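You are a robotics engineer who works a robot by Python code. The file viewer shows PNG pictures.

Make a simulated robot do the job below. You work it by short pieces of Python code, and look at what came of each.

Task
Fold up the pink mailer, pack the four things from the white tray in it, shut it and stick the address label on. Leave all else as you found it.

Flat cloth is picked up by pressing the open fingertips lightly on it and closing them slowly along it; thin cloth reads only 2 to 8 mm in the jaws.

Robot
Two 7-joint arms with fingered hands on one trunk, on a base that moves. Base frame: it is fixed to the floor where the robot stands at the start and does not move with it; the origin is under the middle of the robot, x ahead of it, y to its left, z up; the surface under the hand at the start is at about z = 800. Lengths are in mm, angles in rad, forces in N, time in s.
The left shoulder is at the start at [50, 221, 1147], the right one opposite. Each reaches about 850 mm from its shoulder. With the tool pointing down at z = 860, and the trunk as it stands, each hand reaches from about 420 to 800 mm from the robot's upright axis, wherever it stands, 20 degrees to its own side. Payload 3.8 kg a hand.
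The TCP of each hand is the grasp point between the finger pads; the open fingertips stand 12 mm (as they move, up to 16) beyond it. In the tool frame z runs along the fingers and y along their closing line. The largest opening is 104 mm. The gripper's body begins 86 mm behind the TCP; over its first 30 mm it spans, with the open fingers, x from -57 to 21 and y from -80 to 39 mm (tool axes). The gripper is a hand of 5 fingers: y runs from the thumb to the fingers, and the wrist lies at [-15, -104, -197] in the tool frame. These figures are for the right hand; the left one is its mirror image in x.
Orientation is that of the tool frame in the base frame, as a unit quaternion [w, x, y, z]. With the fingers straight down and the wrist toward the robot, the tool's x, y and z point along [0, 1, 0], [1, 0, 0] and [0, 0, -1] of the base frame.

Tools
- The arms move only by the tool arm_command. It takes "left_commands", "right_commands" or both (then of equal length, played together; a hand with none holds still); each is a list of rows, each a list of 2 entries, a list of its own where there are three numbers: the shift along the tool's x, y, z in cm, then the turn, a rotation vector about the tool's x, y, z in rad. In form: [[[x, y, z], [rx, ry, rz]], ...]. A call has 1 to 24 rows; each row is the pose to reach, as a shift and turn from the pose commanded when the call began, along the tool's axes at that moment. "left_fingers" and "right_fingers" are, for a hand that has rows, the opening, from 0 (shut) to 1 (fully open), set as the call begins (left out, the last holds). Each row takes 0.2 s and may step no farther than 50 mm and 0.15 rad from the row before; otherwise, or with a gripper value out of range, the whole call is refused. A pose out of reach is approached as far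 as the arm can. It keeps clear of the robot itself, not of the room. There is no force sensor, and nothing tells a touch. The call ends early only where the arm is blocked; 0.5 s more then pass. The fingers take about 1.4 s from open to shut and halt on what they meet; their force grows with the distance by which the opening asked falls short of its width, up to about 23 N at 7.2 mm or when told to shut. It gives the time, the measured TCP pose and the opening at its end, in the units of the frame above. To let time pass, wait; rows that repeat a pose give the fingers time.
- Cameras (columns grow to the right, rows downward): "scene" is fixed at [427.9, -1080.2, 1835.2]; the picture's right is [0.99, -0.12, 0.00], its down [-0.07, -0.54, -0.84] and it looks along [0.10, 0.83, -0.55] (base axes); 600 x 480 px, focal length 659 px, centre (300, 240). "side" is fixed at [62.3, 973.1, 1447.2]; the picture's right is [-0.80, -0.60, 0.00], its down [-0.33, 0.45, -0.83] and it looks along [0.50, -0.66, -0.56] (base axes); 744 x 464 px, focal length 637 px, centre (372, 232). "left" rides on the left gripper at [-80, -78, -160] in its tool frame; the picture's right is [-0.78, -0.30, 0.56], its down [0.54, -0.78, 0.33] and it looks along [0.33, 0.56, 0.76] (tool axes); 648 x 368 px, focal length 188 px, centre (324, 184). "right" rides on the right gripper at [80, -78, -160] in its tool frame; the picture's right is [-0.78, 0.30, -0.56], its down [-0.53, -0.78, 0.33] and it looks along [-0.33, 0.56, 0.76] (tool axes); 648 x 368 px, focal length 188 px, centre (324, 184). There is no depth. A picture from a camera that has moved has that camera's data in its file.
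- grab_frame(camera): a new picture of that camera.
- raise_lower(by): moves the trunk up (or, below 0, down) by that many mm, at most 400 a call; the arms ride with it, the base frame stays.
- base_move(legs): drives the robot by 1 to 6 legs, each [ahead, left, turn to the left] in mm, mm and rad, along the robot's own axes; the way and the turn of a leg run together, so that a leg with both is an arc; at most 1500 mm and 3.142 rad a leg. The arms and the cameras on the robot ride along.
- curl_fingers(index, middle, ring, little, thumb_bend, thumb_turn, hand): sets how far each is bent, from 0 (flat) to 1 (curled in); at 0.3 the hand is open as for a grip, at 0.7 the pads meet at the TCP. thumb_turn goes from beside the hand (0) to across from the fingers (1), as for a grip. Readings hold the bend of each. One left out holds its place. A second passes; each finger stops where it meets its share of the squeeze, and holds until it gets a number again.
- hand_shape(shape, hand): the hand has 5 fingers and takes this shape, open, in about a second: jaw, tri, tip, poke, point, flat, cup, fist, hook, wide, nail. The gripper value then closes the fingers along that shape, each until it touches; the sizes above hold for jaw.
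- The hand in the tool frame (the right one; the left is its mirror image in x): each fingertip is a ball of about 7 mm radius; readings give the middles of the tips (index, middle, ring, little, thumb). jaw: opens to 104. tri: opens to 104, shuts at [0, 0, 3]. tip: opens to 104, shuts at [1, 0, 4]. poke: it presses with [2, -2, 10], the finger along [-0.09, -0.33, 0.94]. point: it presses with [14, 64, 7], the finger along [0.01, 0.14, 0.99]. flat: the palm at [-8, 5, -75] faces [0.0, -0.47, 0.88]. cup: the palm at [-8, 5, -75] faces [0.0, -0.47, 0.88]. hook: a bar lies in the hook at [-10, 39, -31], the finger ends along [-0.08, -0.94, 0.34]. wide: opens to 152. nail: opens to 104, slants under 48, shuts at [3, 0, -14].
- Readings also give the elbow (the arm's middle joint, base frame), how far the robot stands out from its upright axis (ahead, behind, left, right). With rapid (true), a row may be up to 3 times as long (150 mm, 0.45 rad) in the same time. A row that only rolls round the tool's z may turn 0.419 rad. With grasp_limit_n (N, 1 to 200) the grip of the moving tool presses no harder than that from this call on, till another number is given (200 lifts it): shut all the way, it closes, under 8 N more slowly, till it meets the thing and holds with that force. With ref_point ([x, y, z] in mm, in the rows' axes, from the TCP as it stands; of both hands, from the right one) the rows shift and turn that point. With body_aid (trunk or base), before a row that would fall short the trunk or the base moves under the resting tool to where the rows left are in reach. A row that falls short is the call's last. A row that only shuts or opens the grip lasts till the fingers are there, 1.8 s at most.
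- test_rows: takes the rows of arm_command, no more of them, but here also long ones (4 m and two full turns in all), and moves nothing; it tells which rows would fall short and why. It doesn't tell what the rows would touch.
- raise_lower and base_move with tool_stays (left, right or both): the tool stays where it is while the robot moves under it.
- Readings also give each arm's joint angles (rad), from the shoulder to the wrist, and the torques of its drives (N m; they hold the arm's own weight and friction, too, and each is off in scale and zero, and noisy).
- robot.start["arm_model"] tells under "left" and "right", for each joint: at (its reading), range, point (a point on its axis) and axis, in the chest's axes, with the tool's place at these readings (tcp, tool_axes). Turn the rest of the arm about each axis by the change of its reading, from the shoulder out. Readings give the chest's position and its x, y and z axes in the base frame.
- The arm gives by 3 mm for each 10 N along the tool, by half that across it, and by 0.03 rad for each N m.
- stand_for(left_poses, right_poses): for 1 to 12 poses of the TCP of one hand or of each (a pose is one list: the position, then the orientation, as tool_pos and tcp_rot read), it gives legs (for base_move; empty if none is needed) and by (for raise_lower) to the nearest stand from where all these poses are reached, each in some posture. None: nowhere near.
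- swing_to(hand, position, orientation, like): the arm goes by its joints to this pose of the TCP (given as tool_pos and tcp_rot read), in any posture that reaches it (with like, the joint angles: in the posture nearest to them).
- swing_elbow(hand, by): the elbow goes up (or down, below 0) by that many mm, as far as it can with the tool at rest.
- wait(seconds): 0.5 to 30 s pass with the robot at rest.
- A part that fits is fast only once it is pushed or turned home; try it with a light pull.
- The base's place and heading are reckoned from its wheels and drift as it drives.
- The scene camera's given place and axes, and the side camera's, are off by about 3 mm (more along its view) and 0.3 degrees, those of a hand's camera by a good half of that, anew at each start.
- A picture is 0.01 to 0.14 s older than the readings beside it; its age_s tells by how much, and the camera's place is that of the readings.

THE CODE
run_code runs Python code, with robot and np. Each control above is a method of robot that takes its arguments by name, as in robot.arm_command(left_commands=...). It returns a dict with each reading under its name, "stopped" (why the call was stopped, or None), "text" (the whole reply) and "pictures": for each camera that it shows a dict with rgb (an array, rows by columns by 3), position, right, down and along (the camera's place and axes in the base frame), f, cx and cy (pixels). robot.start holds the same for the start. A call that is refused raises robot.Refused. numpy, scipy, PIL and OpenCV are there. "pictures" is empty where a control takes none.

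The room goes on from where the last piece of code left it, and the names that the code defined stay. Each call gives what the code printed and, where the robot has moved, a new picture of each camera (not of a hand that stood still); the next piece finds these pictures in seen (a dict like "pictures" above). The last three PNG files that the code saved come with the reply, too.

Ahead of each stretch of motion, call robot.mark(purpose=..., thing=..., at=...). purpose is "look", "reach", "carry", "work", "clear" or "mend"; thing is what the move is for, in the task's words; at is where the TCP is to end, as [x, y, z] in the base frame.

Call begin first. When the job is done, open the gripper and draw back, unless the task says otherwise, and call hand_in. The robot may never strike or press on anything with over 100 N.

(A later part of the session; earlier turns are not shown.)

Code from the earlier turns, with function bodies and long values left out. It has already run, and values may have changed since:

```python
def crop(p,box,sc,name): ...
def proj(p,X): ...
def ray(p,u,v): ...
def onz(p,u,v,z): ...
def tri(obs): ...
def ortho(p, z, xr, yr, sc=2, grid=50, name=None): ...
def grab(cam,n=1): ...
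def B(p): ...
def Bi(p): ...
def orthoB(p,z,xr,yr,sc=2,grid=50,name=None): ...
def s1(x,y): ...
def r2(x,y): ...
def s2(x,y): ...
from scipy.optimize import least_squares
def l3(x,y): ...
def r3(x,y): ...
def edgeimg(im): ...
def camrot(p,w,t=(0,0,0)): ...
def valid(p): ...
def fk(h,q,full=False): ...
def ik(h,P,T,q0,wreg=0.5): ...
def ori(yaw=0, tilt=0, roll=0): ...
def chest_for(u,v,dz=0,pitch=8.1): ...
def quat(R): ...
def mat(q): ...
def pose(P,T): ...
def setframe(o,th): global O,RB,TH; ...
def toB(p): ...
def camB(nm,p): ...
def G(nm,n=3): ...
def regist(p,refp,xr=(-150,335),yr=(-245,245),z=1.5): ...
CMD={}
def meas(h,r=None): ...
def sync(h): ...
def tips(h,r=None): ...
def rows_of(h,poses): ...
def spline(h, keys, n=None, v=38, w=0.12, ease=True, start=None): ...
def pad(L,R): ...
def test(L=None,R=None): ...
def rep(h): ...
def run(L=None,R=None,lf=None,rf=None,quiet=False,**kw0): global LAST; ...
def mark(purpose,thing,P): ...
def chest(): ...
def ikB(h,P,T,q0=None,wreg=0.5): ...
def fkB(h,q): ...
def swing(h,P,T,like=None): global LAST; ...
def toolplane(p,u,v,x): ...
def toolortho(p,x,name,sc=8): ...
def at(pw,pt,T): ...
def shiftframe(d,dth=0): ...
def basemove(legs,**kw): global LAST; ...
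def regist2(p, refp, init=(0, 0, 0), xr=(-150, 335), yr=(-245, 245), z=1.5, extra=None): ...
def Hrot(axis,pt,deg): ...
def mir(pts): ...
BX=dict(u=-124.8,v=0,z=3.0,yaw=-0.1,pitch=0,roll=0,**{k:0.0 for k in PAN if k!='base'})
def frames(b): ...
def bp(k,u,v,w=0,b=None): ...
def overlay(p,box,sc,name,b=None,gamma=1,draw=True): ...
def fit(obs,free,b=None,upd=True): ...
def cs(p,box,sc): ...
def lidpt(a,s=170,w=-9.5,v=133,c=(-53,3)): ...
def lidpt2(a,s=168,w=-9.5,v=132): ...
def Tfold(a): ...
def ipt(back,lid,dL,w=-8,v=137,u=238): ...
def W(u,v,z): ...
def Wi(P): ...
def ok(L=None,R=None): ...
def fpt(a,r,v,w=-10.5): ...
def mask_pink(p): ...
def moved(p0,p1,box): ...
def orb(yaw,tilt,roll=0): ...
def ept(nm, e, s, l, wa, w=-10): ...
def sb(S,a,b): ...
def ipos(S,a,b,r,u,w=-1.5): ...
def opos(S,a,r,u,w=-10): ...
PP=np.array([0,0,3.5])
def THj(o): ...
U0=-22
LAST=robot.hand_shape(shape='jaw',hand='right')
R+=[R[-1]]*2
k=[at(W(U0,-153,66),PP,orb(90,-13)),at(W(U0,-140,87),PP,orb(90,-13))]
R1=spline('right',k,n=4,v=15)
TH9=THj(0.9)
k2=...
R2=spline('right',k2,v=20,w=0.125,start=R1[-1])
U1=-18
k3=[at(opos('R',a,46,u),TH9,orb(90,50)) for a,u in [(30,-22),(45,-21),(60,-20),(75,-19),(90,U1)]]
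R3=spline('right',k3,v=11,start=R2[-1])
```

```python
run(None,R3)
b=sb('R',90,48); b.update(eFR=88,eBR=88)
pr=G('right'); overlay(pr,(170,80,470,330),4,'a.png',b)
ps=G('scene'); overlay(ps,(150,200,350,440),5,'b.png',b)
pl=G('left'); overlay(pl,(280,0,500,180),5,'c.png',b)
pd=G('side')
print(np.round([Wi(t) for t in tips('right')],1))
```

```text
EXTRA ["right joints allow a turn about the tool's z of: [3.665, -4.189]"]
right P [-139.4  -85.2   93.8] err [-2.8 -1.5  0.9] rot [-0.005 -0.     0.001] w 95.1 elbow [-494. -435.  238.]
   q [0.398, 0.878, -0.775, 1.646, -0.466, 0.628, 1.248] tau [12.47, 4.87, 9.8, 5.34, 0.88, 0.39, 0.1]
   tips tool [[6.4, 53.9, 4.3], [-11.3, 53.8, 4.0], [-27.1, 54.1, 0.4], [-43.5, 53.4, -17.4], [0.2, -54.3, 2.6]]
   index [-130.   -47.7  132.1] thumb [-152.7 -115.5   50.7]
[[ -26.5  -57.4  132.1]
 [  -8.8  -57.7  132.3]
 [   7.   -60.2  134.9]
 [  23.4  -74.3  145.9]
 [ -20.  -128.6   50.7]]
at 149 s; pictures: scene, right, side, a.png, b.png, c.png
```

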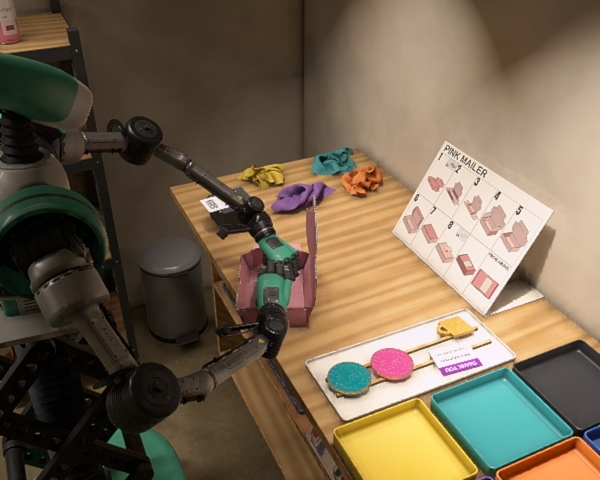

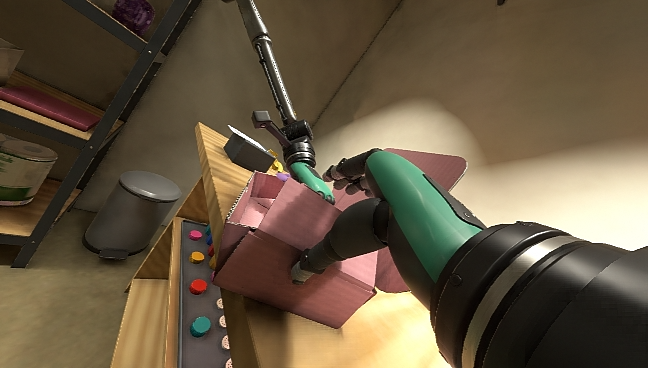

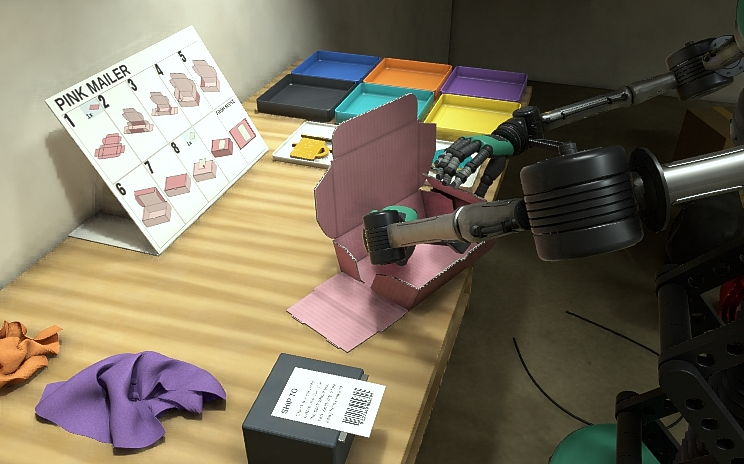

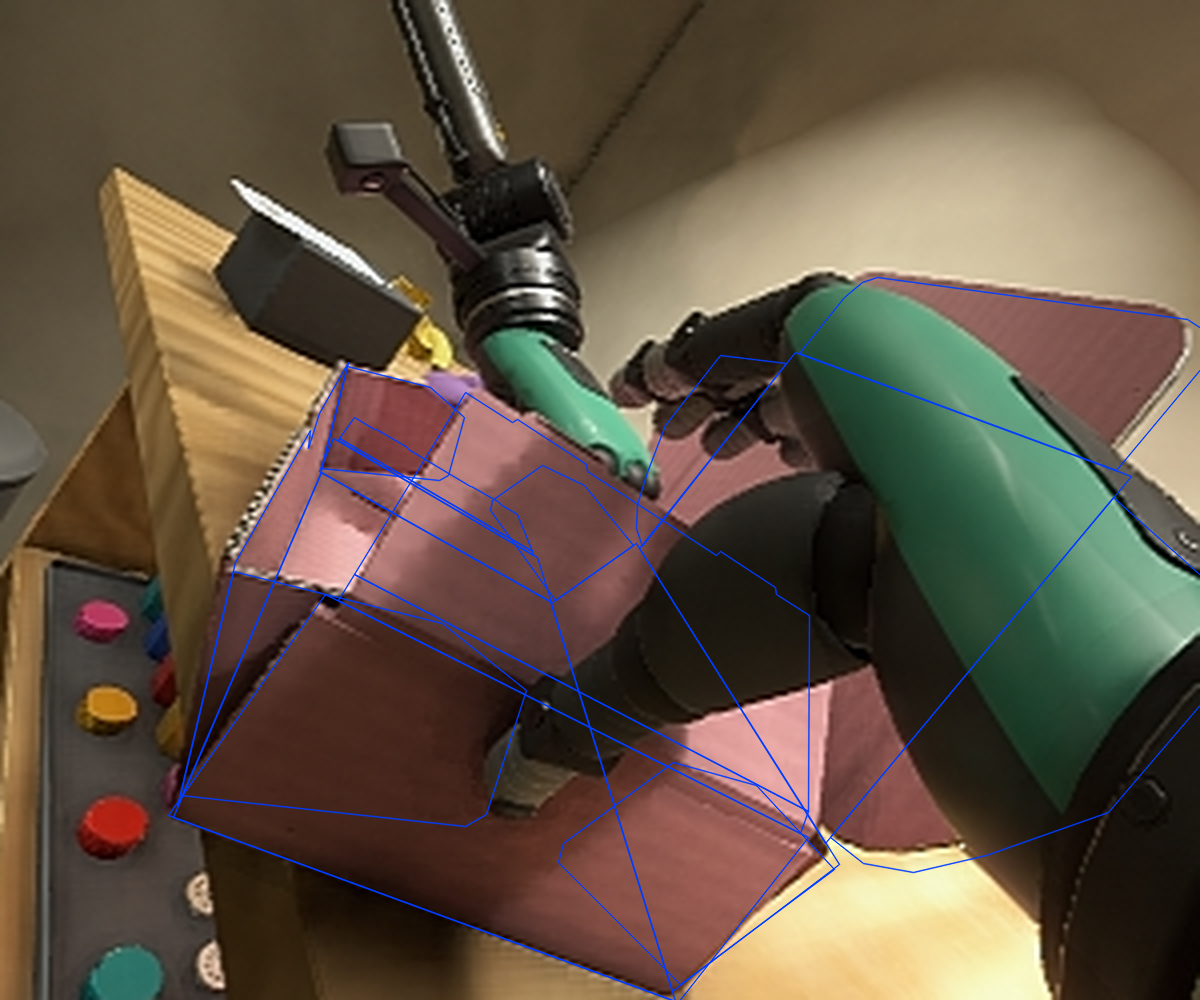

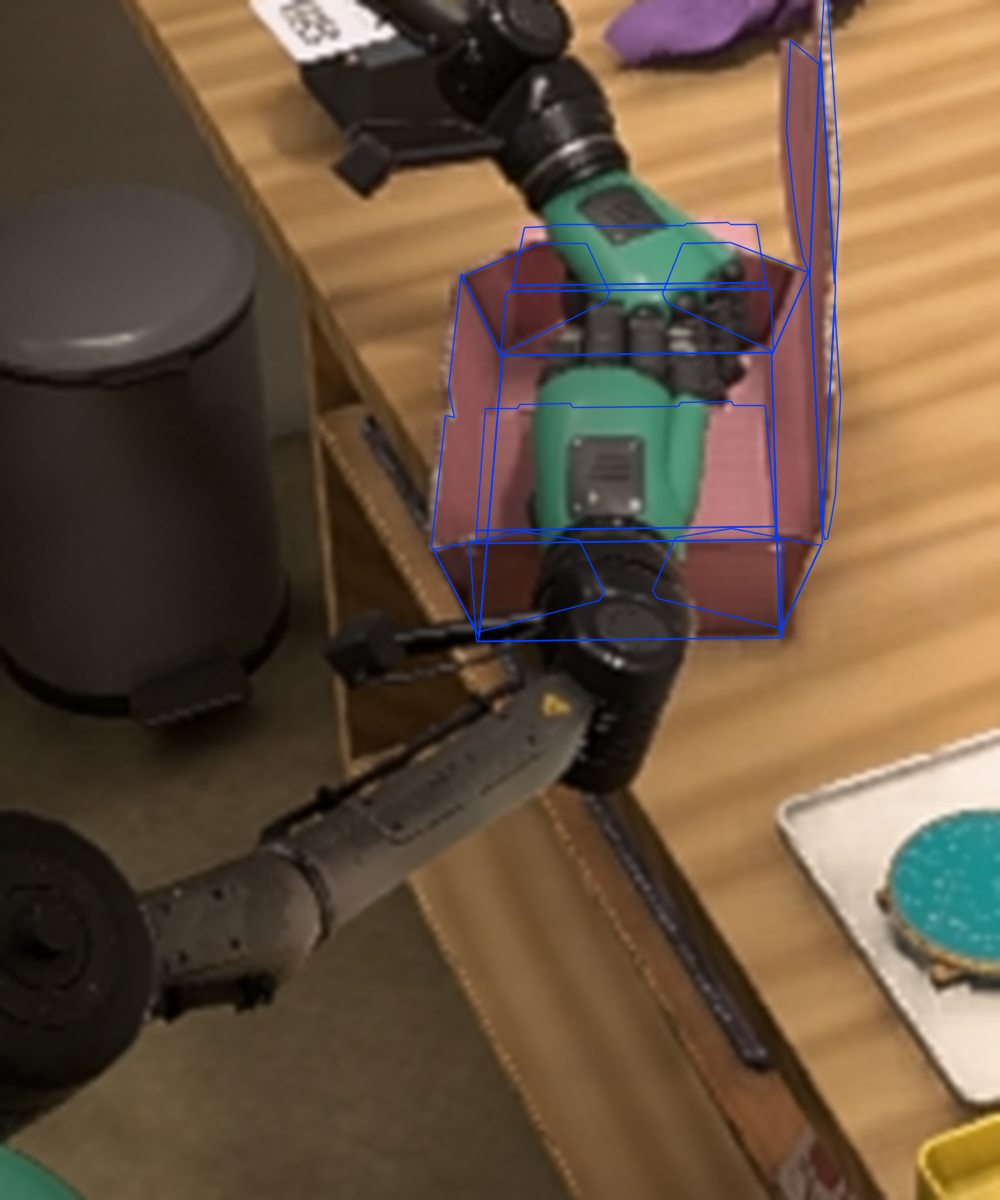

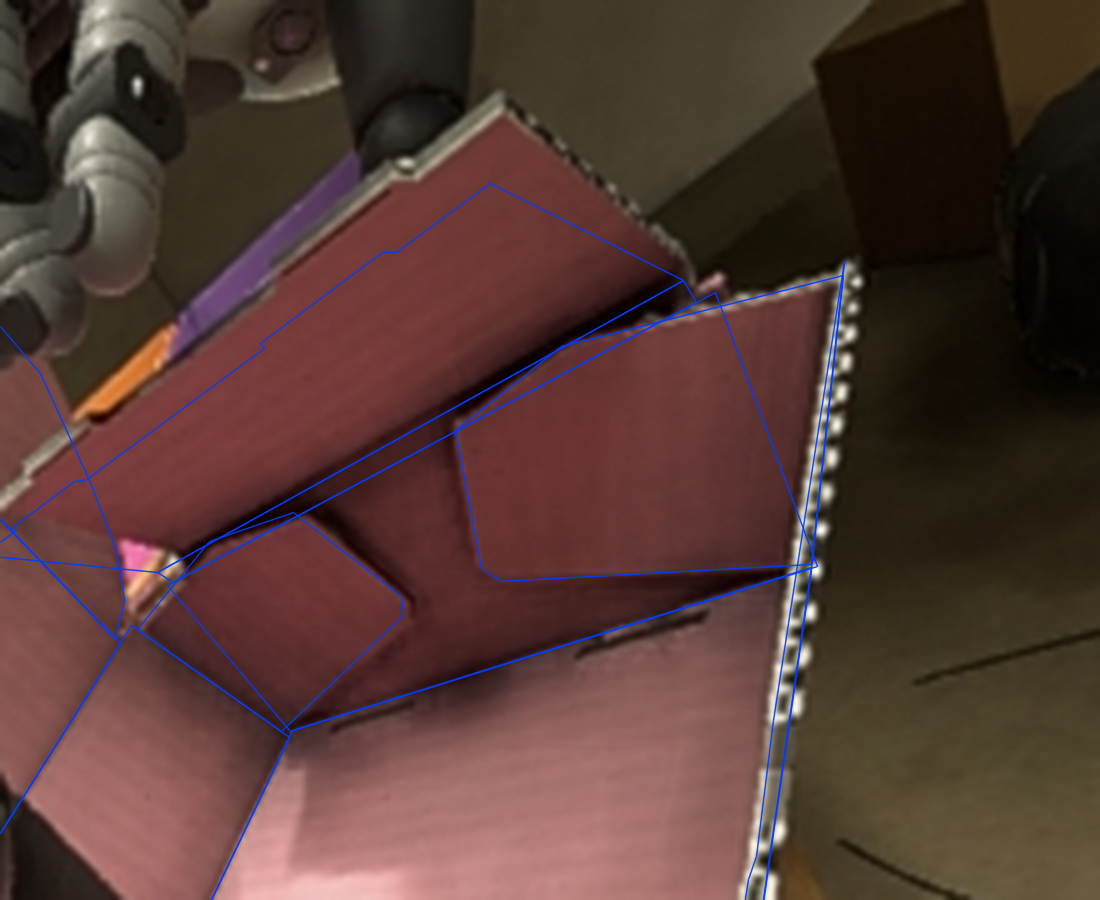

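```python
def fit2(obs,free,b,upd=False,tie=('R',)):
    b=dict(b)
    def mk(x):
        c=dict(b);c.update(zip(free,x))
        for S in tie: c['s'+S]=c['i'+S]
        return c
    def f(x):
        F=frames(mk(x))
        return np.r_[np.concatenate([proj(p,(F[k]@[u,v,0,1])[:3])-[x_,y_] for p,x_,y_,k,u,v in obs]),0.01*(x-np.array([b[k] for k in free]))]
    r=least_squares(f,[b[k] for k in free]); b=mk(list(map(float,r.x)))
    print({k:round(b[k],1) for k in free},'res',np.round(r.fun[:2*len(obs)],1).tolist())
    if upd: BX.update(b)
    return b
c1=cs(pl,(280,0),5); c2=cs(pr,(170,80),4)
obs=[c1(505,108,'iR',-66,-240),c1(720,277,'oR',-73,-176),c1(452,422,'eFR',-113,-180),c1(302,512,'eBR',113,-180),c1(852,265,'front',-131,-113),c1(285,728,'base',72,-116),
 c2(468,395,'iR',-66,-240),c2(322,603,'oR',-73,-176),c2(826,860,'oR',73,-176),c2(672,992,'oR',73,-116),c2(228,560,'front',-131,-113),c2(343,362,'front',-131,113)]
b=fit2(obs,['u','v','oR','iR','eFR','eBR','front'],b)
overlay(pl,(280,0,500,180),5,'c.png',b)
print(np.round(Wi(bp('iR',0,-240,0,b)),1),np.round(Wi(bp('iR',0,-182,0,b)),1))
```

```text
{'u': -82.3, 'v': -4.0, 'oR': 81.7, 'iR': 25.2, 'eFR': 87.3, 'eBR': 85.2, 'front': 69.9} res [-0.9, 1.0, 0.7, -0.5, 1.1, 0.6, -1.3, -0.7, 0.5, -0.3, 1.2, 1.1, 1.8, -1.3, -1.1, 2.2, -2.0, -0.3, 0.8, 0.9, 0.4, -0.8, 0.6, -0.4]
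[ -0.3 -82.3 111.1] [  -0.3 -121.2   68.1]
at 149 s; pictures: c.png
```

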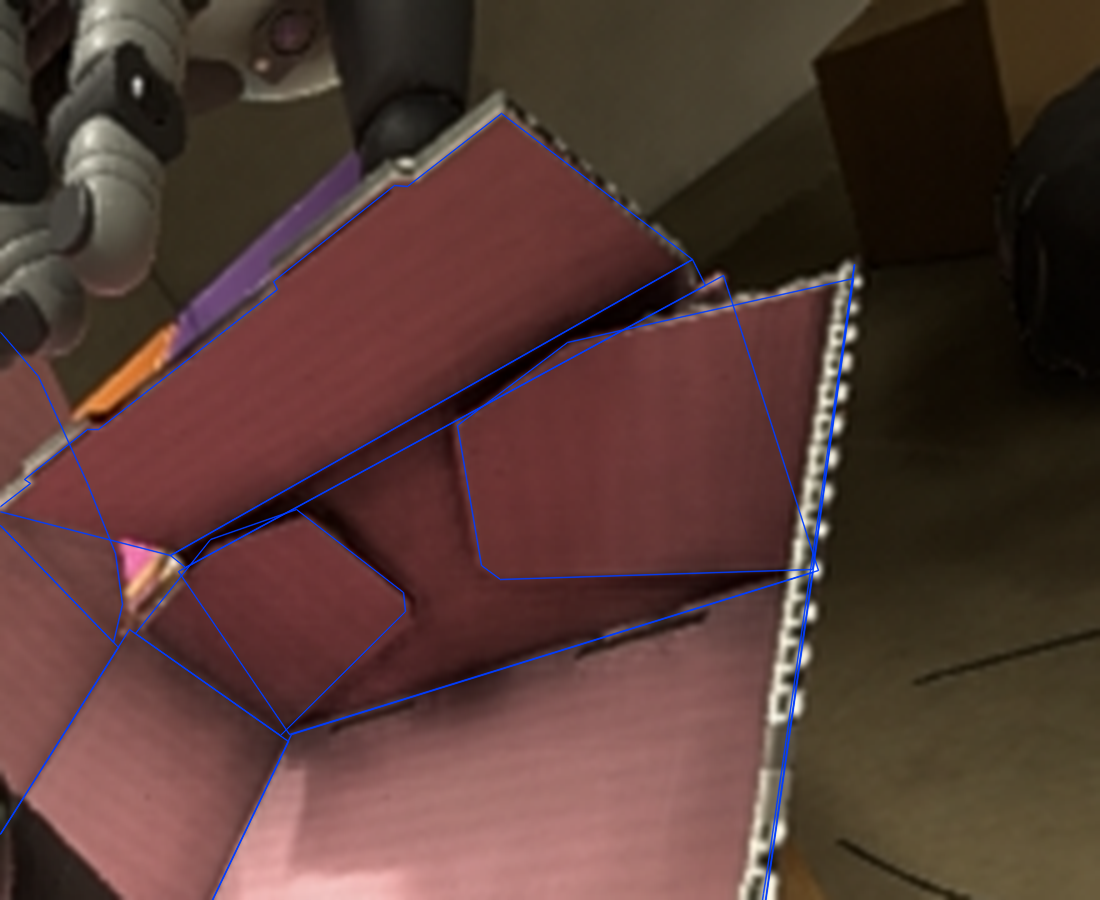

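```python
BX.update(u=-82.3,v=-4.0,front=70)
def thp(S,x,z,o,t,u=None):
    sg=1 if S=='L' else -1
    return at(W(U1 if u is None else u,sg*x,z),THj(o),orb(-sg*90,t))
RA=[thp('R',123.5,48,0.8,53),thp('R',122.5,47.5,0.66,55),thp('R',121.5,47,0.53,55),thp('R',121.5,47,0.53,52)]
RB_=[thp('R',121.5,47,o,t) for o,t in [(0.46,47),(0.44,41),(0.44,34),(0.44,27)]]
if ok(None,RA+RB_):
    mark('work','pink mailer: roll the right inner wall in',RB_[-1][0])
    run(None,RA,rf=0.53,quiet=True)
    print(np.round([Wi(t) for t in tips('right')],1))
    pl=G('left',1); overlay(pl,(280,0,500,180),5,'a.png',dict(sb('R',90,55),eFR=90,eBR=90))
    run(None,RB_,rf=0.44)
    b=dict(sb('R',90,90),eFR=90,eBR=90,front=80,back=80)
    pr=G('right'); overlay(pr,(170,80,470,330),4,'b.png',b)
    pl=G('left'); overlay(pl,(280,0,500,180),5,'c.png',b)
    print(np.round([Wi(t) for t in tips('right')],1))
```

```text
EXTRA ["right joints allow a turn about the tool's z of: [3.84, -4.189]"]
[[ -24.2  -79.9  101.1]
 [  -7.4  -79.8  101.5]
 [   9.1  -84.   101.7]
 [  25.3  -93.1  110.9]
 [ -18.6 -134.5   33.1]]
EXTRA ["right joints allow a turn about the tool's z of: [0.175, -4.712]"]
right P [-138.7  -85.4   66.1] err [-1.6 -1.3  2.4] rot [0.    0.001 0.001] w 53.4 elbow [-440. -454.  306.]
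   q [0.895, 0.998, -1.316, 1.742, -0.927, 0.398, 1.892] tau [14.68, 3.51, 11.84, 4.16, 0.59, -0.36, 0.29]
   tips tool [[6.7, 21.5, 3.4], [-11.0, 24.0, 3.2], [-26.6, 24.7, -0.6], [-43.3, 32.4, -12.0], [-0.1, -39.1, 4.6]]
   index [-136.5  -63.8   72.8] thumb [-151.8 -115.4   44.3]
[[ -25.7  -76.5   72.8]
 [  -8.   -74.3   74.1]
 [   7.6  -75.4   77.8]
 [  24.4  -73.7   91.4]
 [ -18.9 -129.9   44.3]]
at 153 s; pictures: scene, right, side, a.png, b.png, c.png
```

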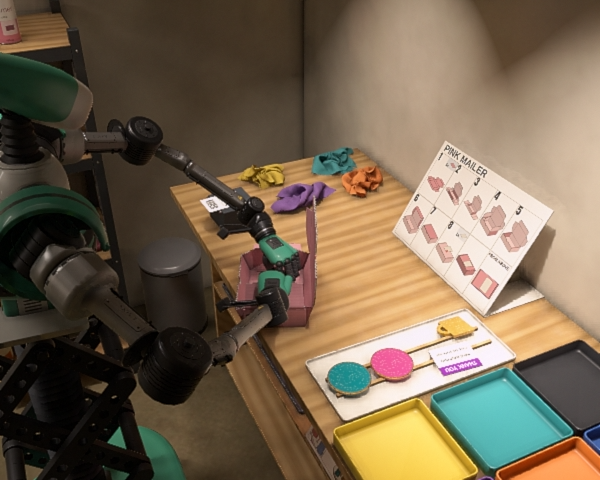

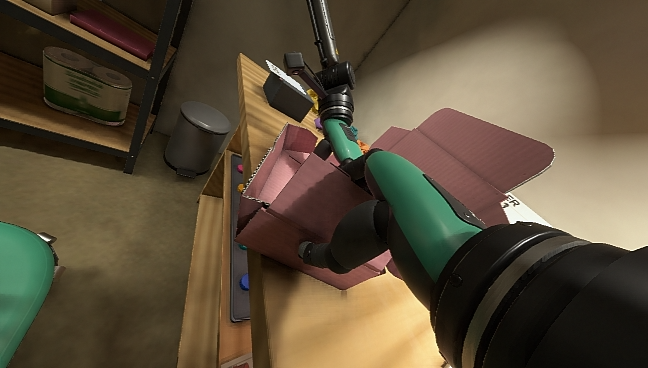

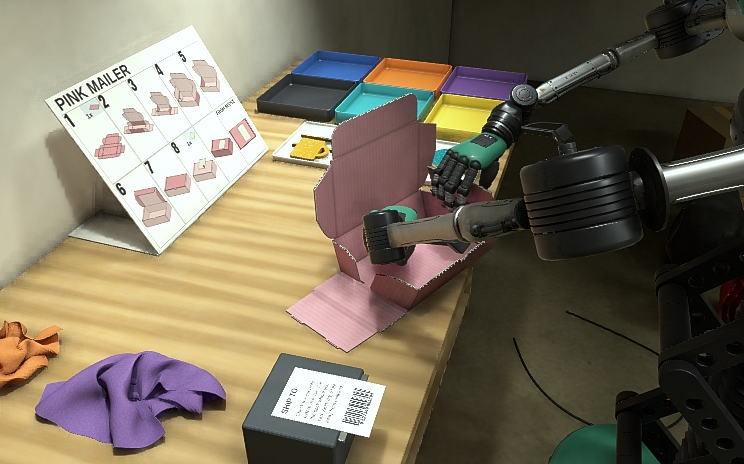

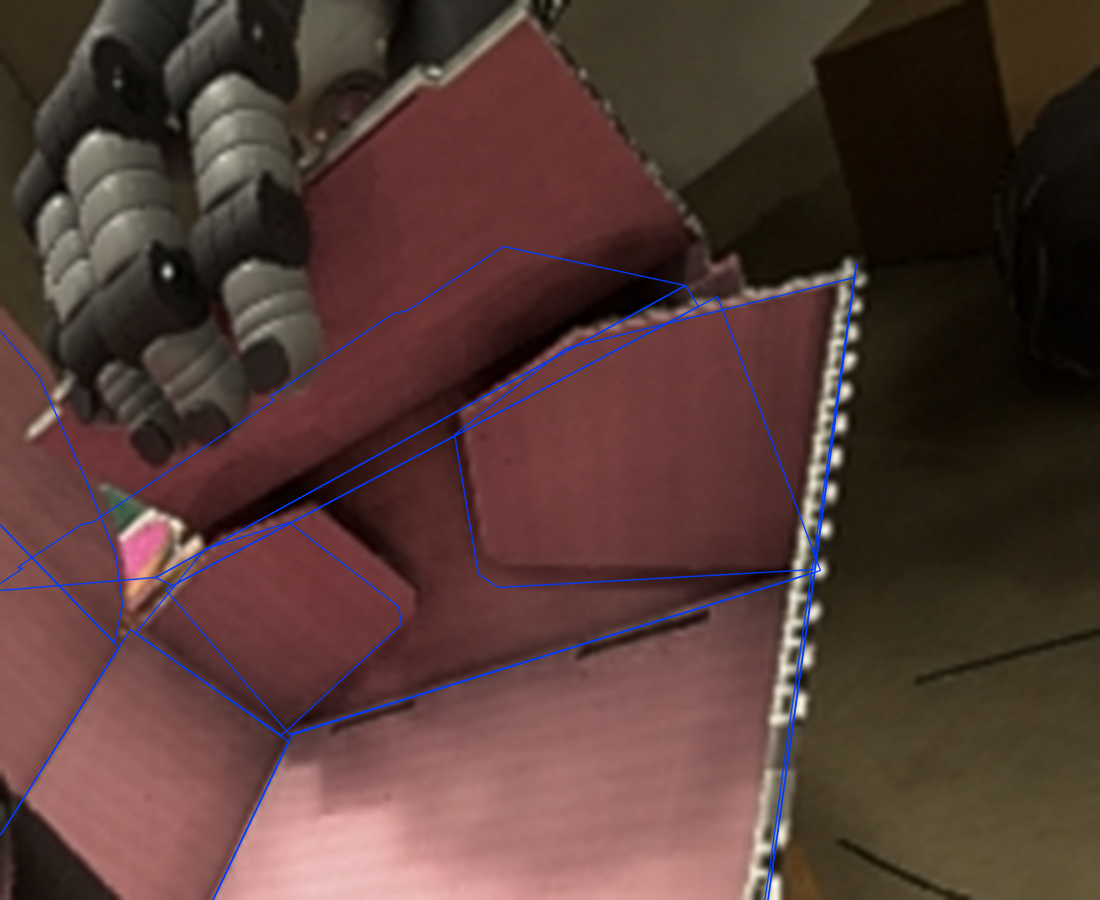

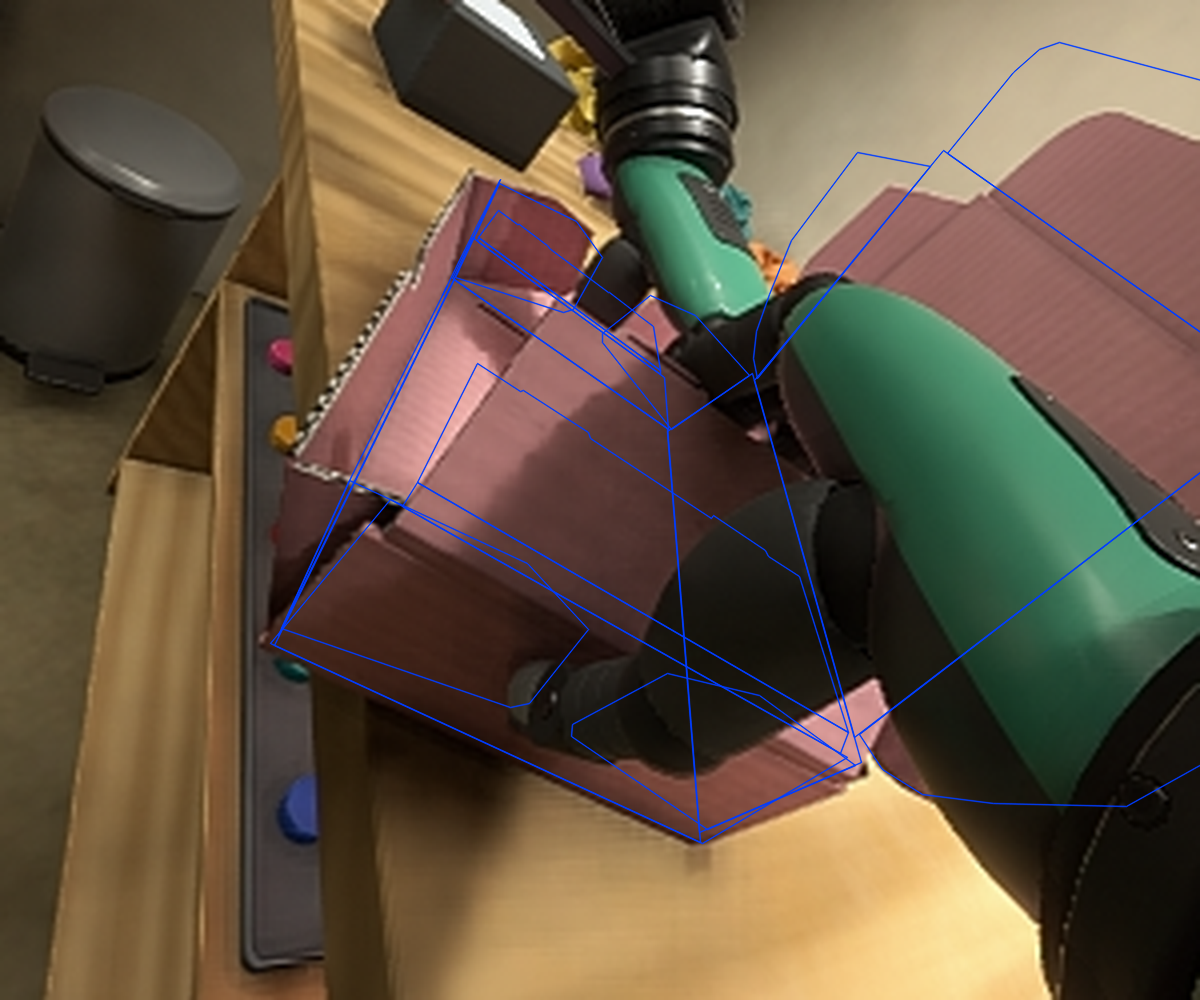

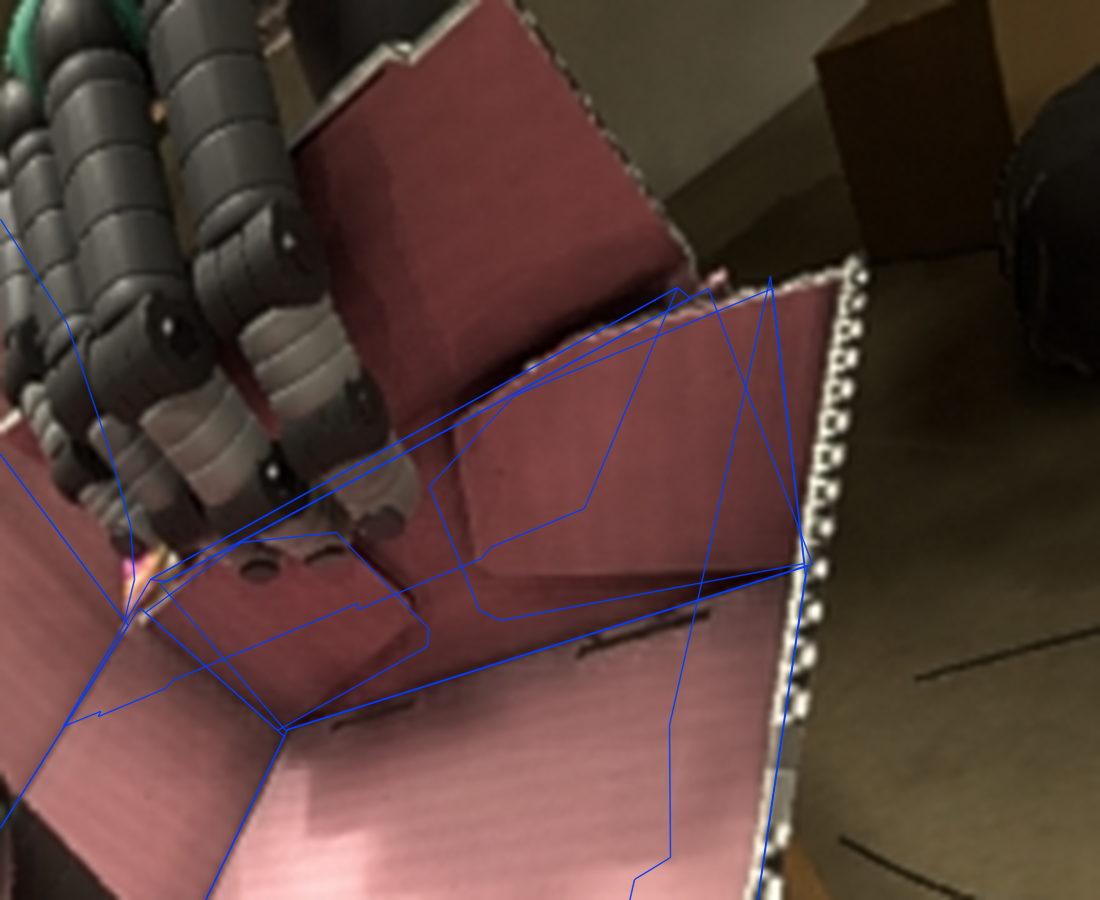

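```python
print(LAST['right_bend'])
mark('mend','pink mailer: get the fingers over the right inner wall',W(U1,-110,80))
LAST=robot.curl_fingers(index=0.22,middle=0.22,ring=0.22,little=0.22,hand='right')
print(LAST['right_bend'],LAST['right_fingertips'])
THR=np.array(LAST['right_fingertips'][4])
def thq(S,x,z,t,TH,u=None):
    sg=1 if S=='L' else -1
    return at(W(U1 if u is None else u,sg*x,z),TH,orb(-sg*90,t))
R=spline('right',[thq('R',125,45,44,THR),thq('R',121.5,46,60,THR)],w=0.13)
if ok(None,R):
    run(None,R)
    b=dict(sb('R',90,45),eFR=90,eBR=90)
    pr=G('right'); overlay(pr,(170,80,470,330),4,'b.png',b)
    pl=G('left'); overlay(pl,(280,0,500,180),5,'c.png',b)
    print(np.round([Wi(t) for t in tips('right')],1),LAST['right_bend'])
```

```text
[0.59, 0.57, 0.58, 0.52, 0.44, 0.99]
[0.29, 0.25, 0.25, 0.25, 0.48, 0.99] [[5.7, 63.7, 0.4], [-10.1, 66.2, 4.0], [-28.5, 66.0, -2.0], [-44.7, 60.9, -22.2], [-0.2, -37.1, 2.6]]
EXTRA ["right joints allow a turn about the tool's z of: [4.014, -4.014]"]
right P [-141.6  -94.7   80.5] err [-0.4 -1.6  1.1] rot [-0.006 -0.002 -0.001] w 93.5 elbow [-507. -413.  214.]
   q [0.293, 0.766, -0.672, 1.491, -0.328, 0.84, 1.026] tau [12.61, 4.37, 7.75, 5.91, 0.85, 0.67, 0.25]
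   tips tool [[6.7, 70.5, -1.8], [-10.8, 73.2, 1.3], [-28.7, 70.8, -3.9], [-46.1, 61.8, -22.8], [-0.2, -37.5, 3.2]]
   index [-134.3  -60.7  142.3] thumb [-147.8 -109.6   46.5]
[[ -24.8  -72.8  142.3]
 [  -7.3  -68.8  143.1]
 [  10.6  -74.5  143.7]
 [  28.   -95.4  145.5]
 [ -17.6 -123.    46.5]] [0.21, 0.22, 0.22, 0.24, 0.43, 0.99]
at 156 s; pictures: scene, right, side, b.png, c.png
```

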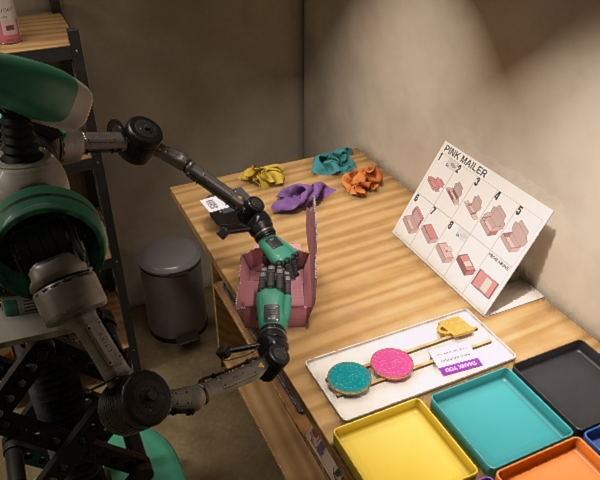

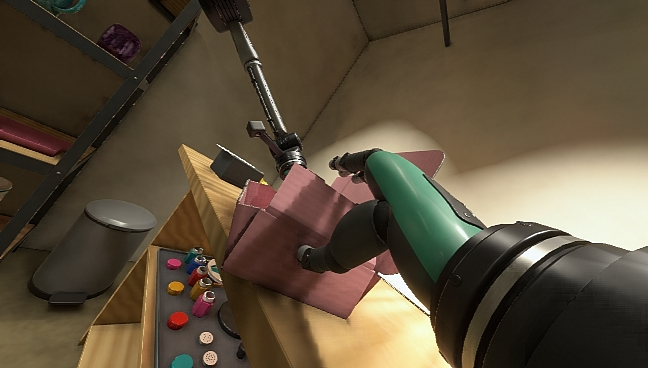

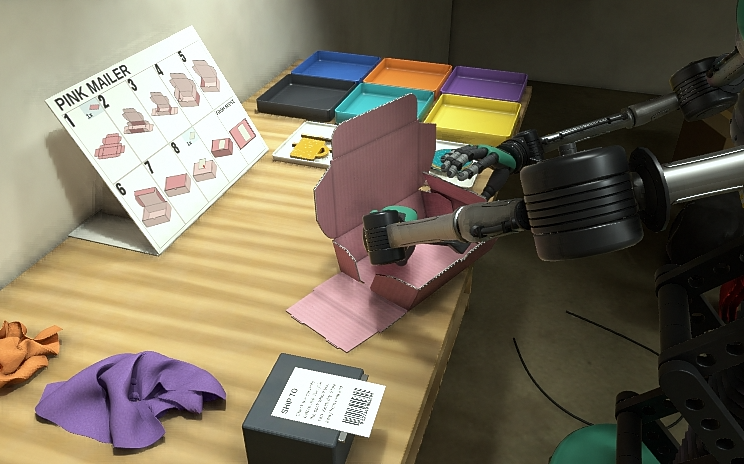

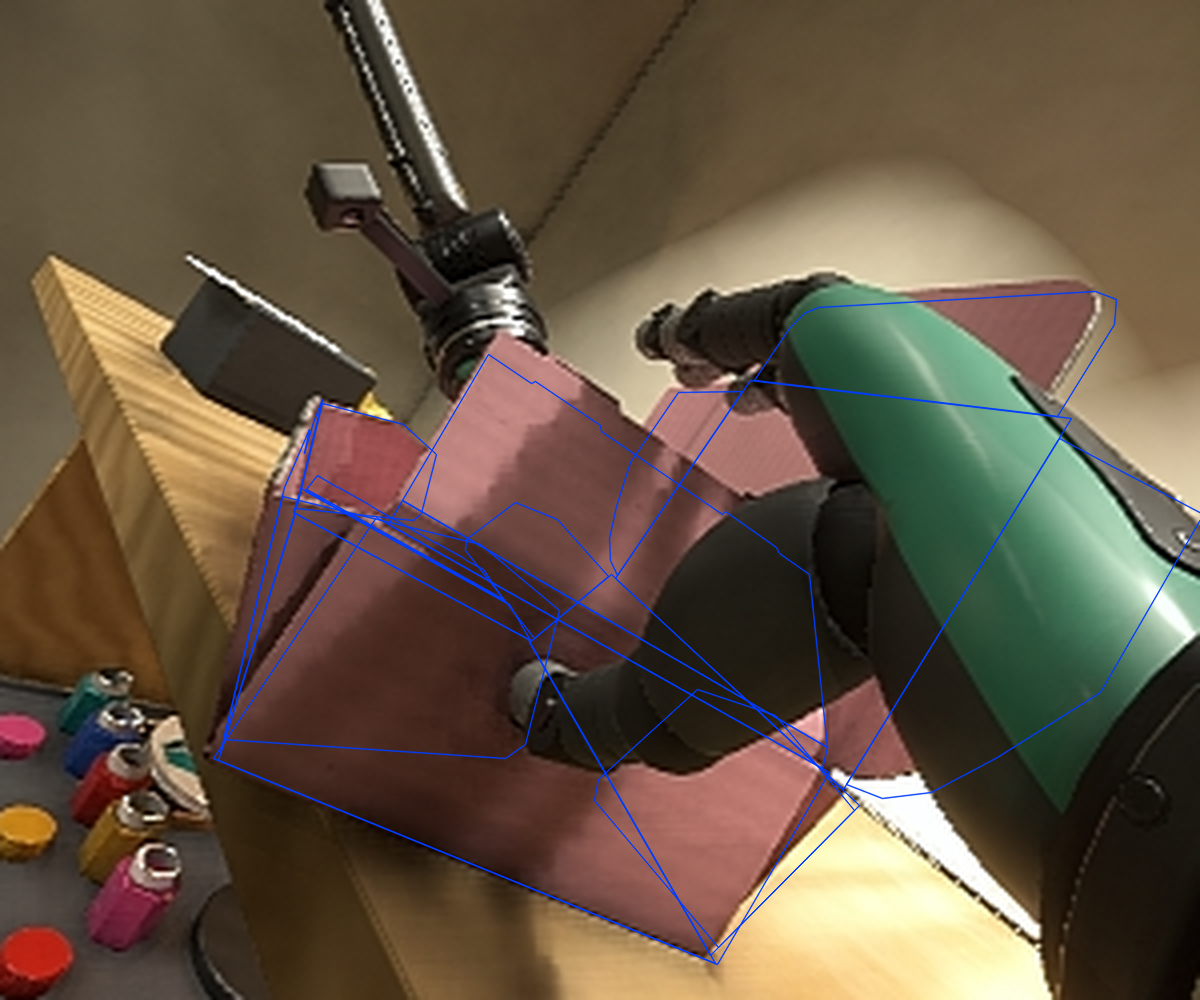

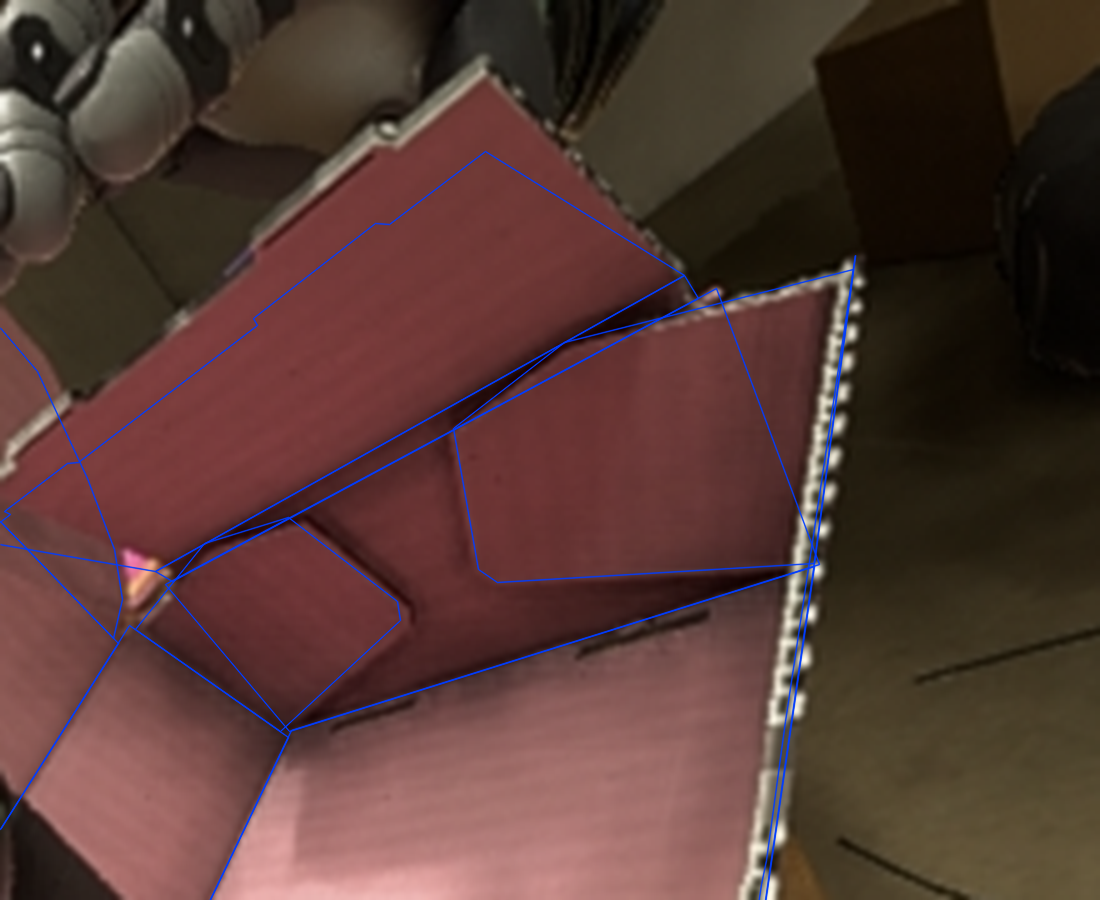

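```python
TH2=np.array([0,-21,3.2])
R=spline('right',[thq('R',121.5,46,66,TH2)],n=3,ease=False)
if ok(None,R):
    mark('work','pink mailer: roll the right inner wall in',R[-1][0])
    run(None,R,quiet=True)
    LAST=robot.curl_fingers(thumb_bend=0.59,hand='right')
    print(np.round([Wi(t) for t in tips('right')],1),LAST['right_bend'],LAST['right_fingertips'][4])
    pl=G('left',1); overlay(pl,(280,0,500,180),5,'a.png',dict(sb('R',90,37),eFR=90,eBR=90))
    th=Wi(tips('right')[4])
    if abs(th[1]+123)<4:
        LAST=robot.curl_fingers(index=0.44,middle=0.44,ring=0.44,little=0.44,hand='right')
    b=dict(sb('R',90,45),eFR=90,eBR=90)
    pr=G('right'); overlay(pr,(170,80,470,330),4,'b.png',b)
    pl=G('left'); overlay(pl,(280,0,500,180),5,'c.png',b)
    print(np.round([Wi(t) for t in tips('right')],1),LAST['right_bend'],LAST['right_fingertips'])
```

```text
EXTRA ["right joints allow a turn about the tool's z of: [4.189, -4.014]"]
[[ -25.1  -91.3  131.5]
 [  -8.1  -86.5  133.5]
 [   9.8  -92.2  133.5]
 [  27.2 -113.2  133.1]
 [ -21.  -125.1   44.6]] [0.22, 0.22, 0.22, 0.24, 0.59, 0.99] [2.3, -23.7, 2.4]
[[ -25.8  -93.5  111. ]
 [  -9.1  -96.6  103.4]
 [   7.6 -100.3  106.8]
 [  23.2 -111.8  112. ]
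 [ -23.1 -122.    47.9]] [0.37, 0.44, 0.44, 0.45, 0.5, 0.99] [[5.7, 49.4, 3.9], [-11.0, 41.1, 4.2], [-27.7, 42.7, -0.5], [-43.3, 42.7, -13.1], [3.2, -19.8, 3.6]]
at 160 s; pictures: scene, right, side, a.png, b.png, c.png
```

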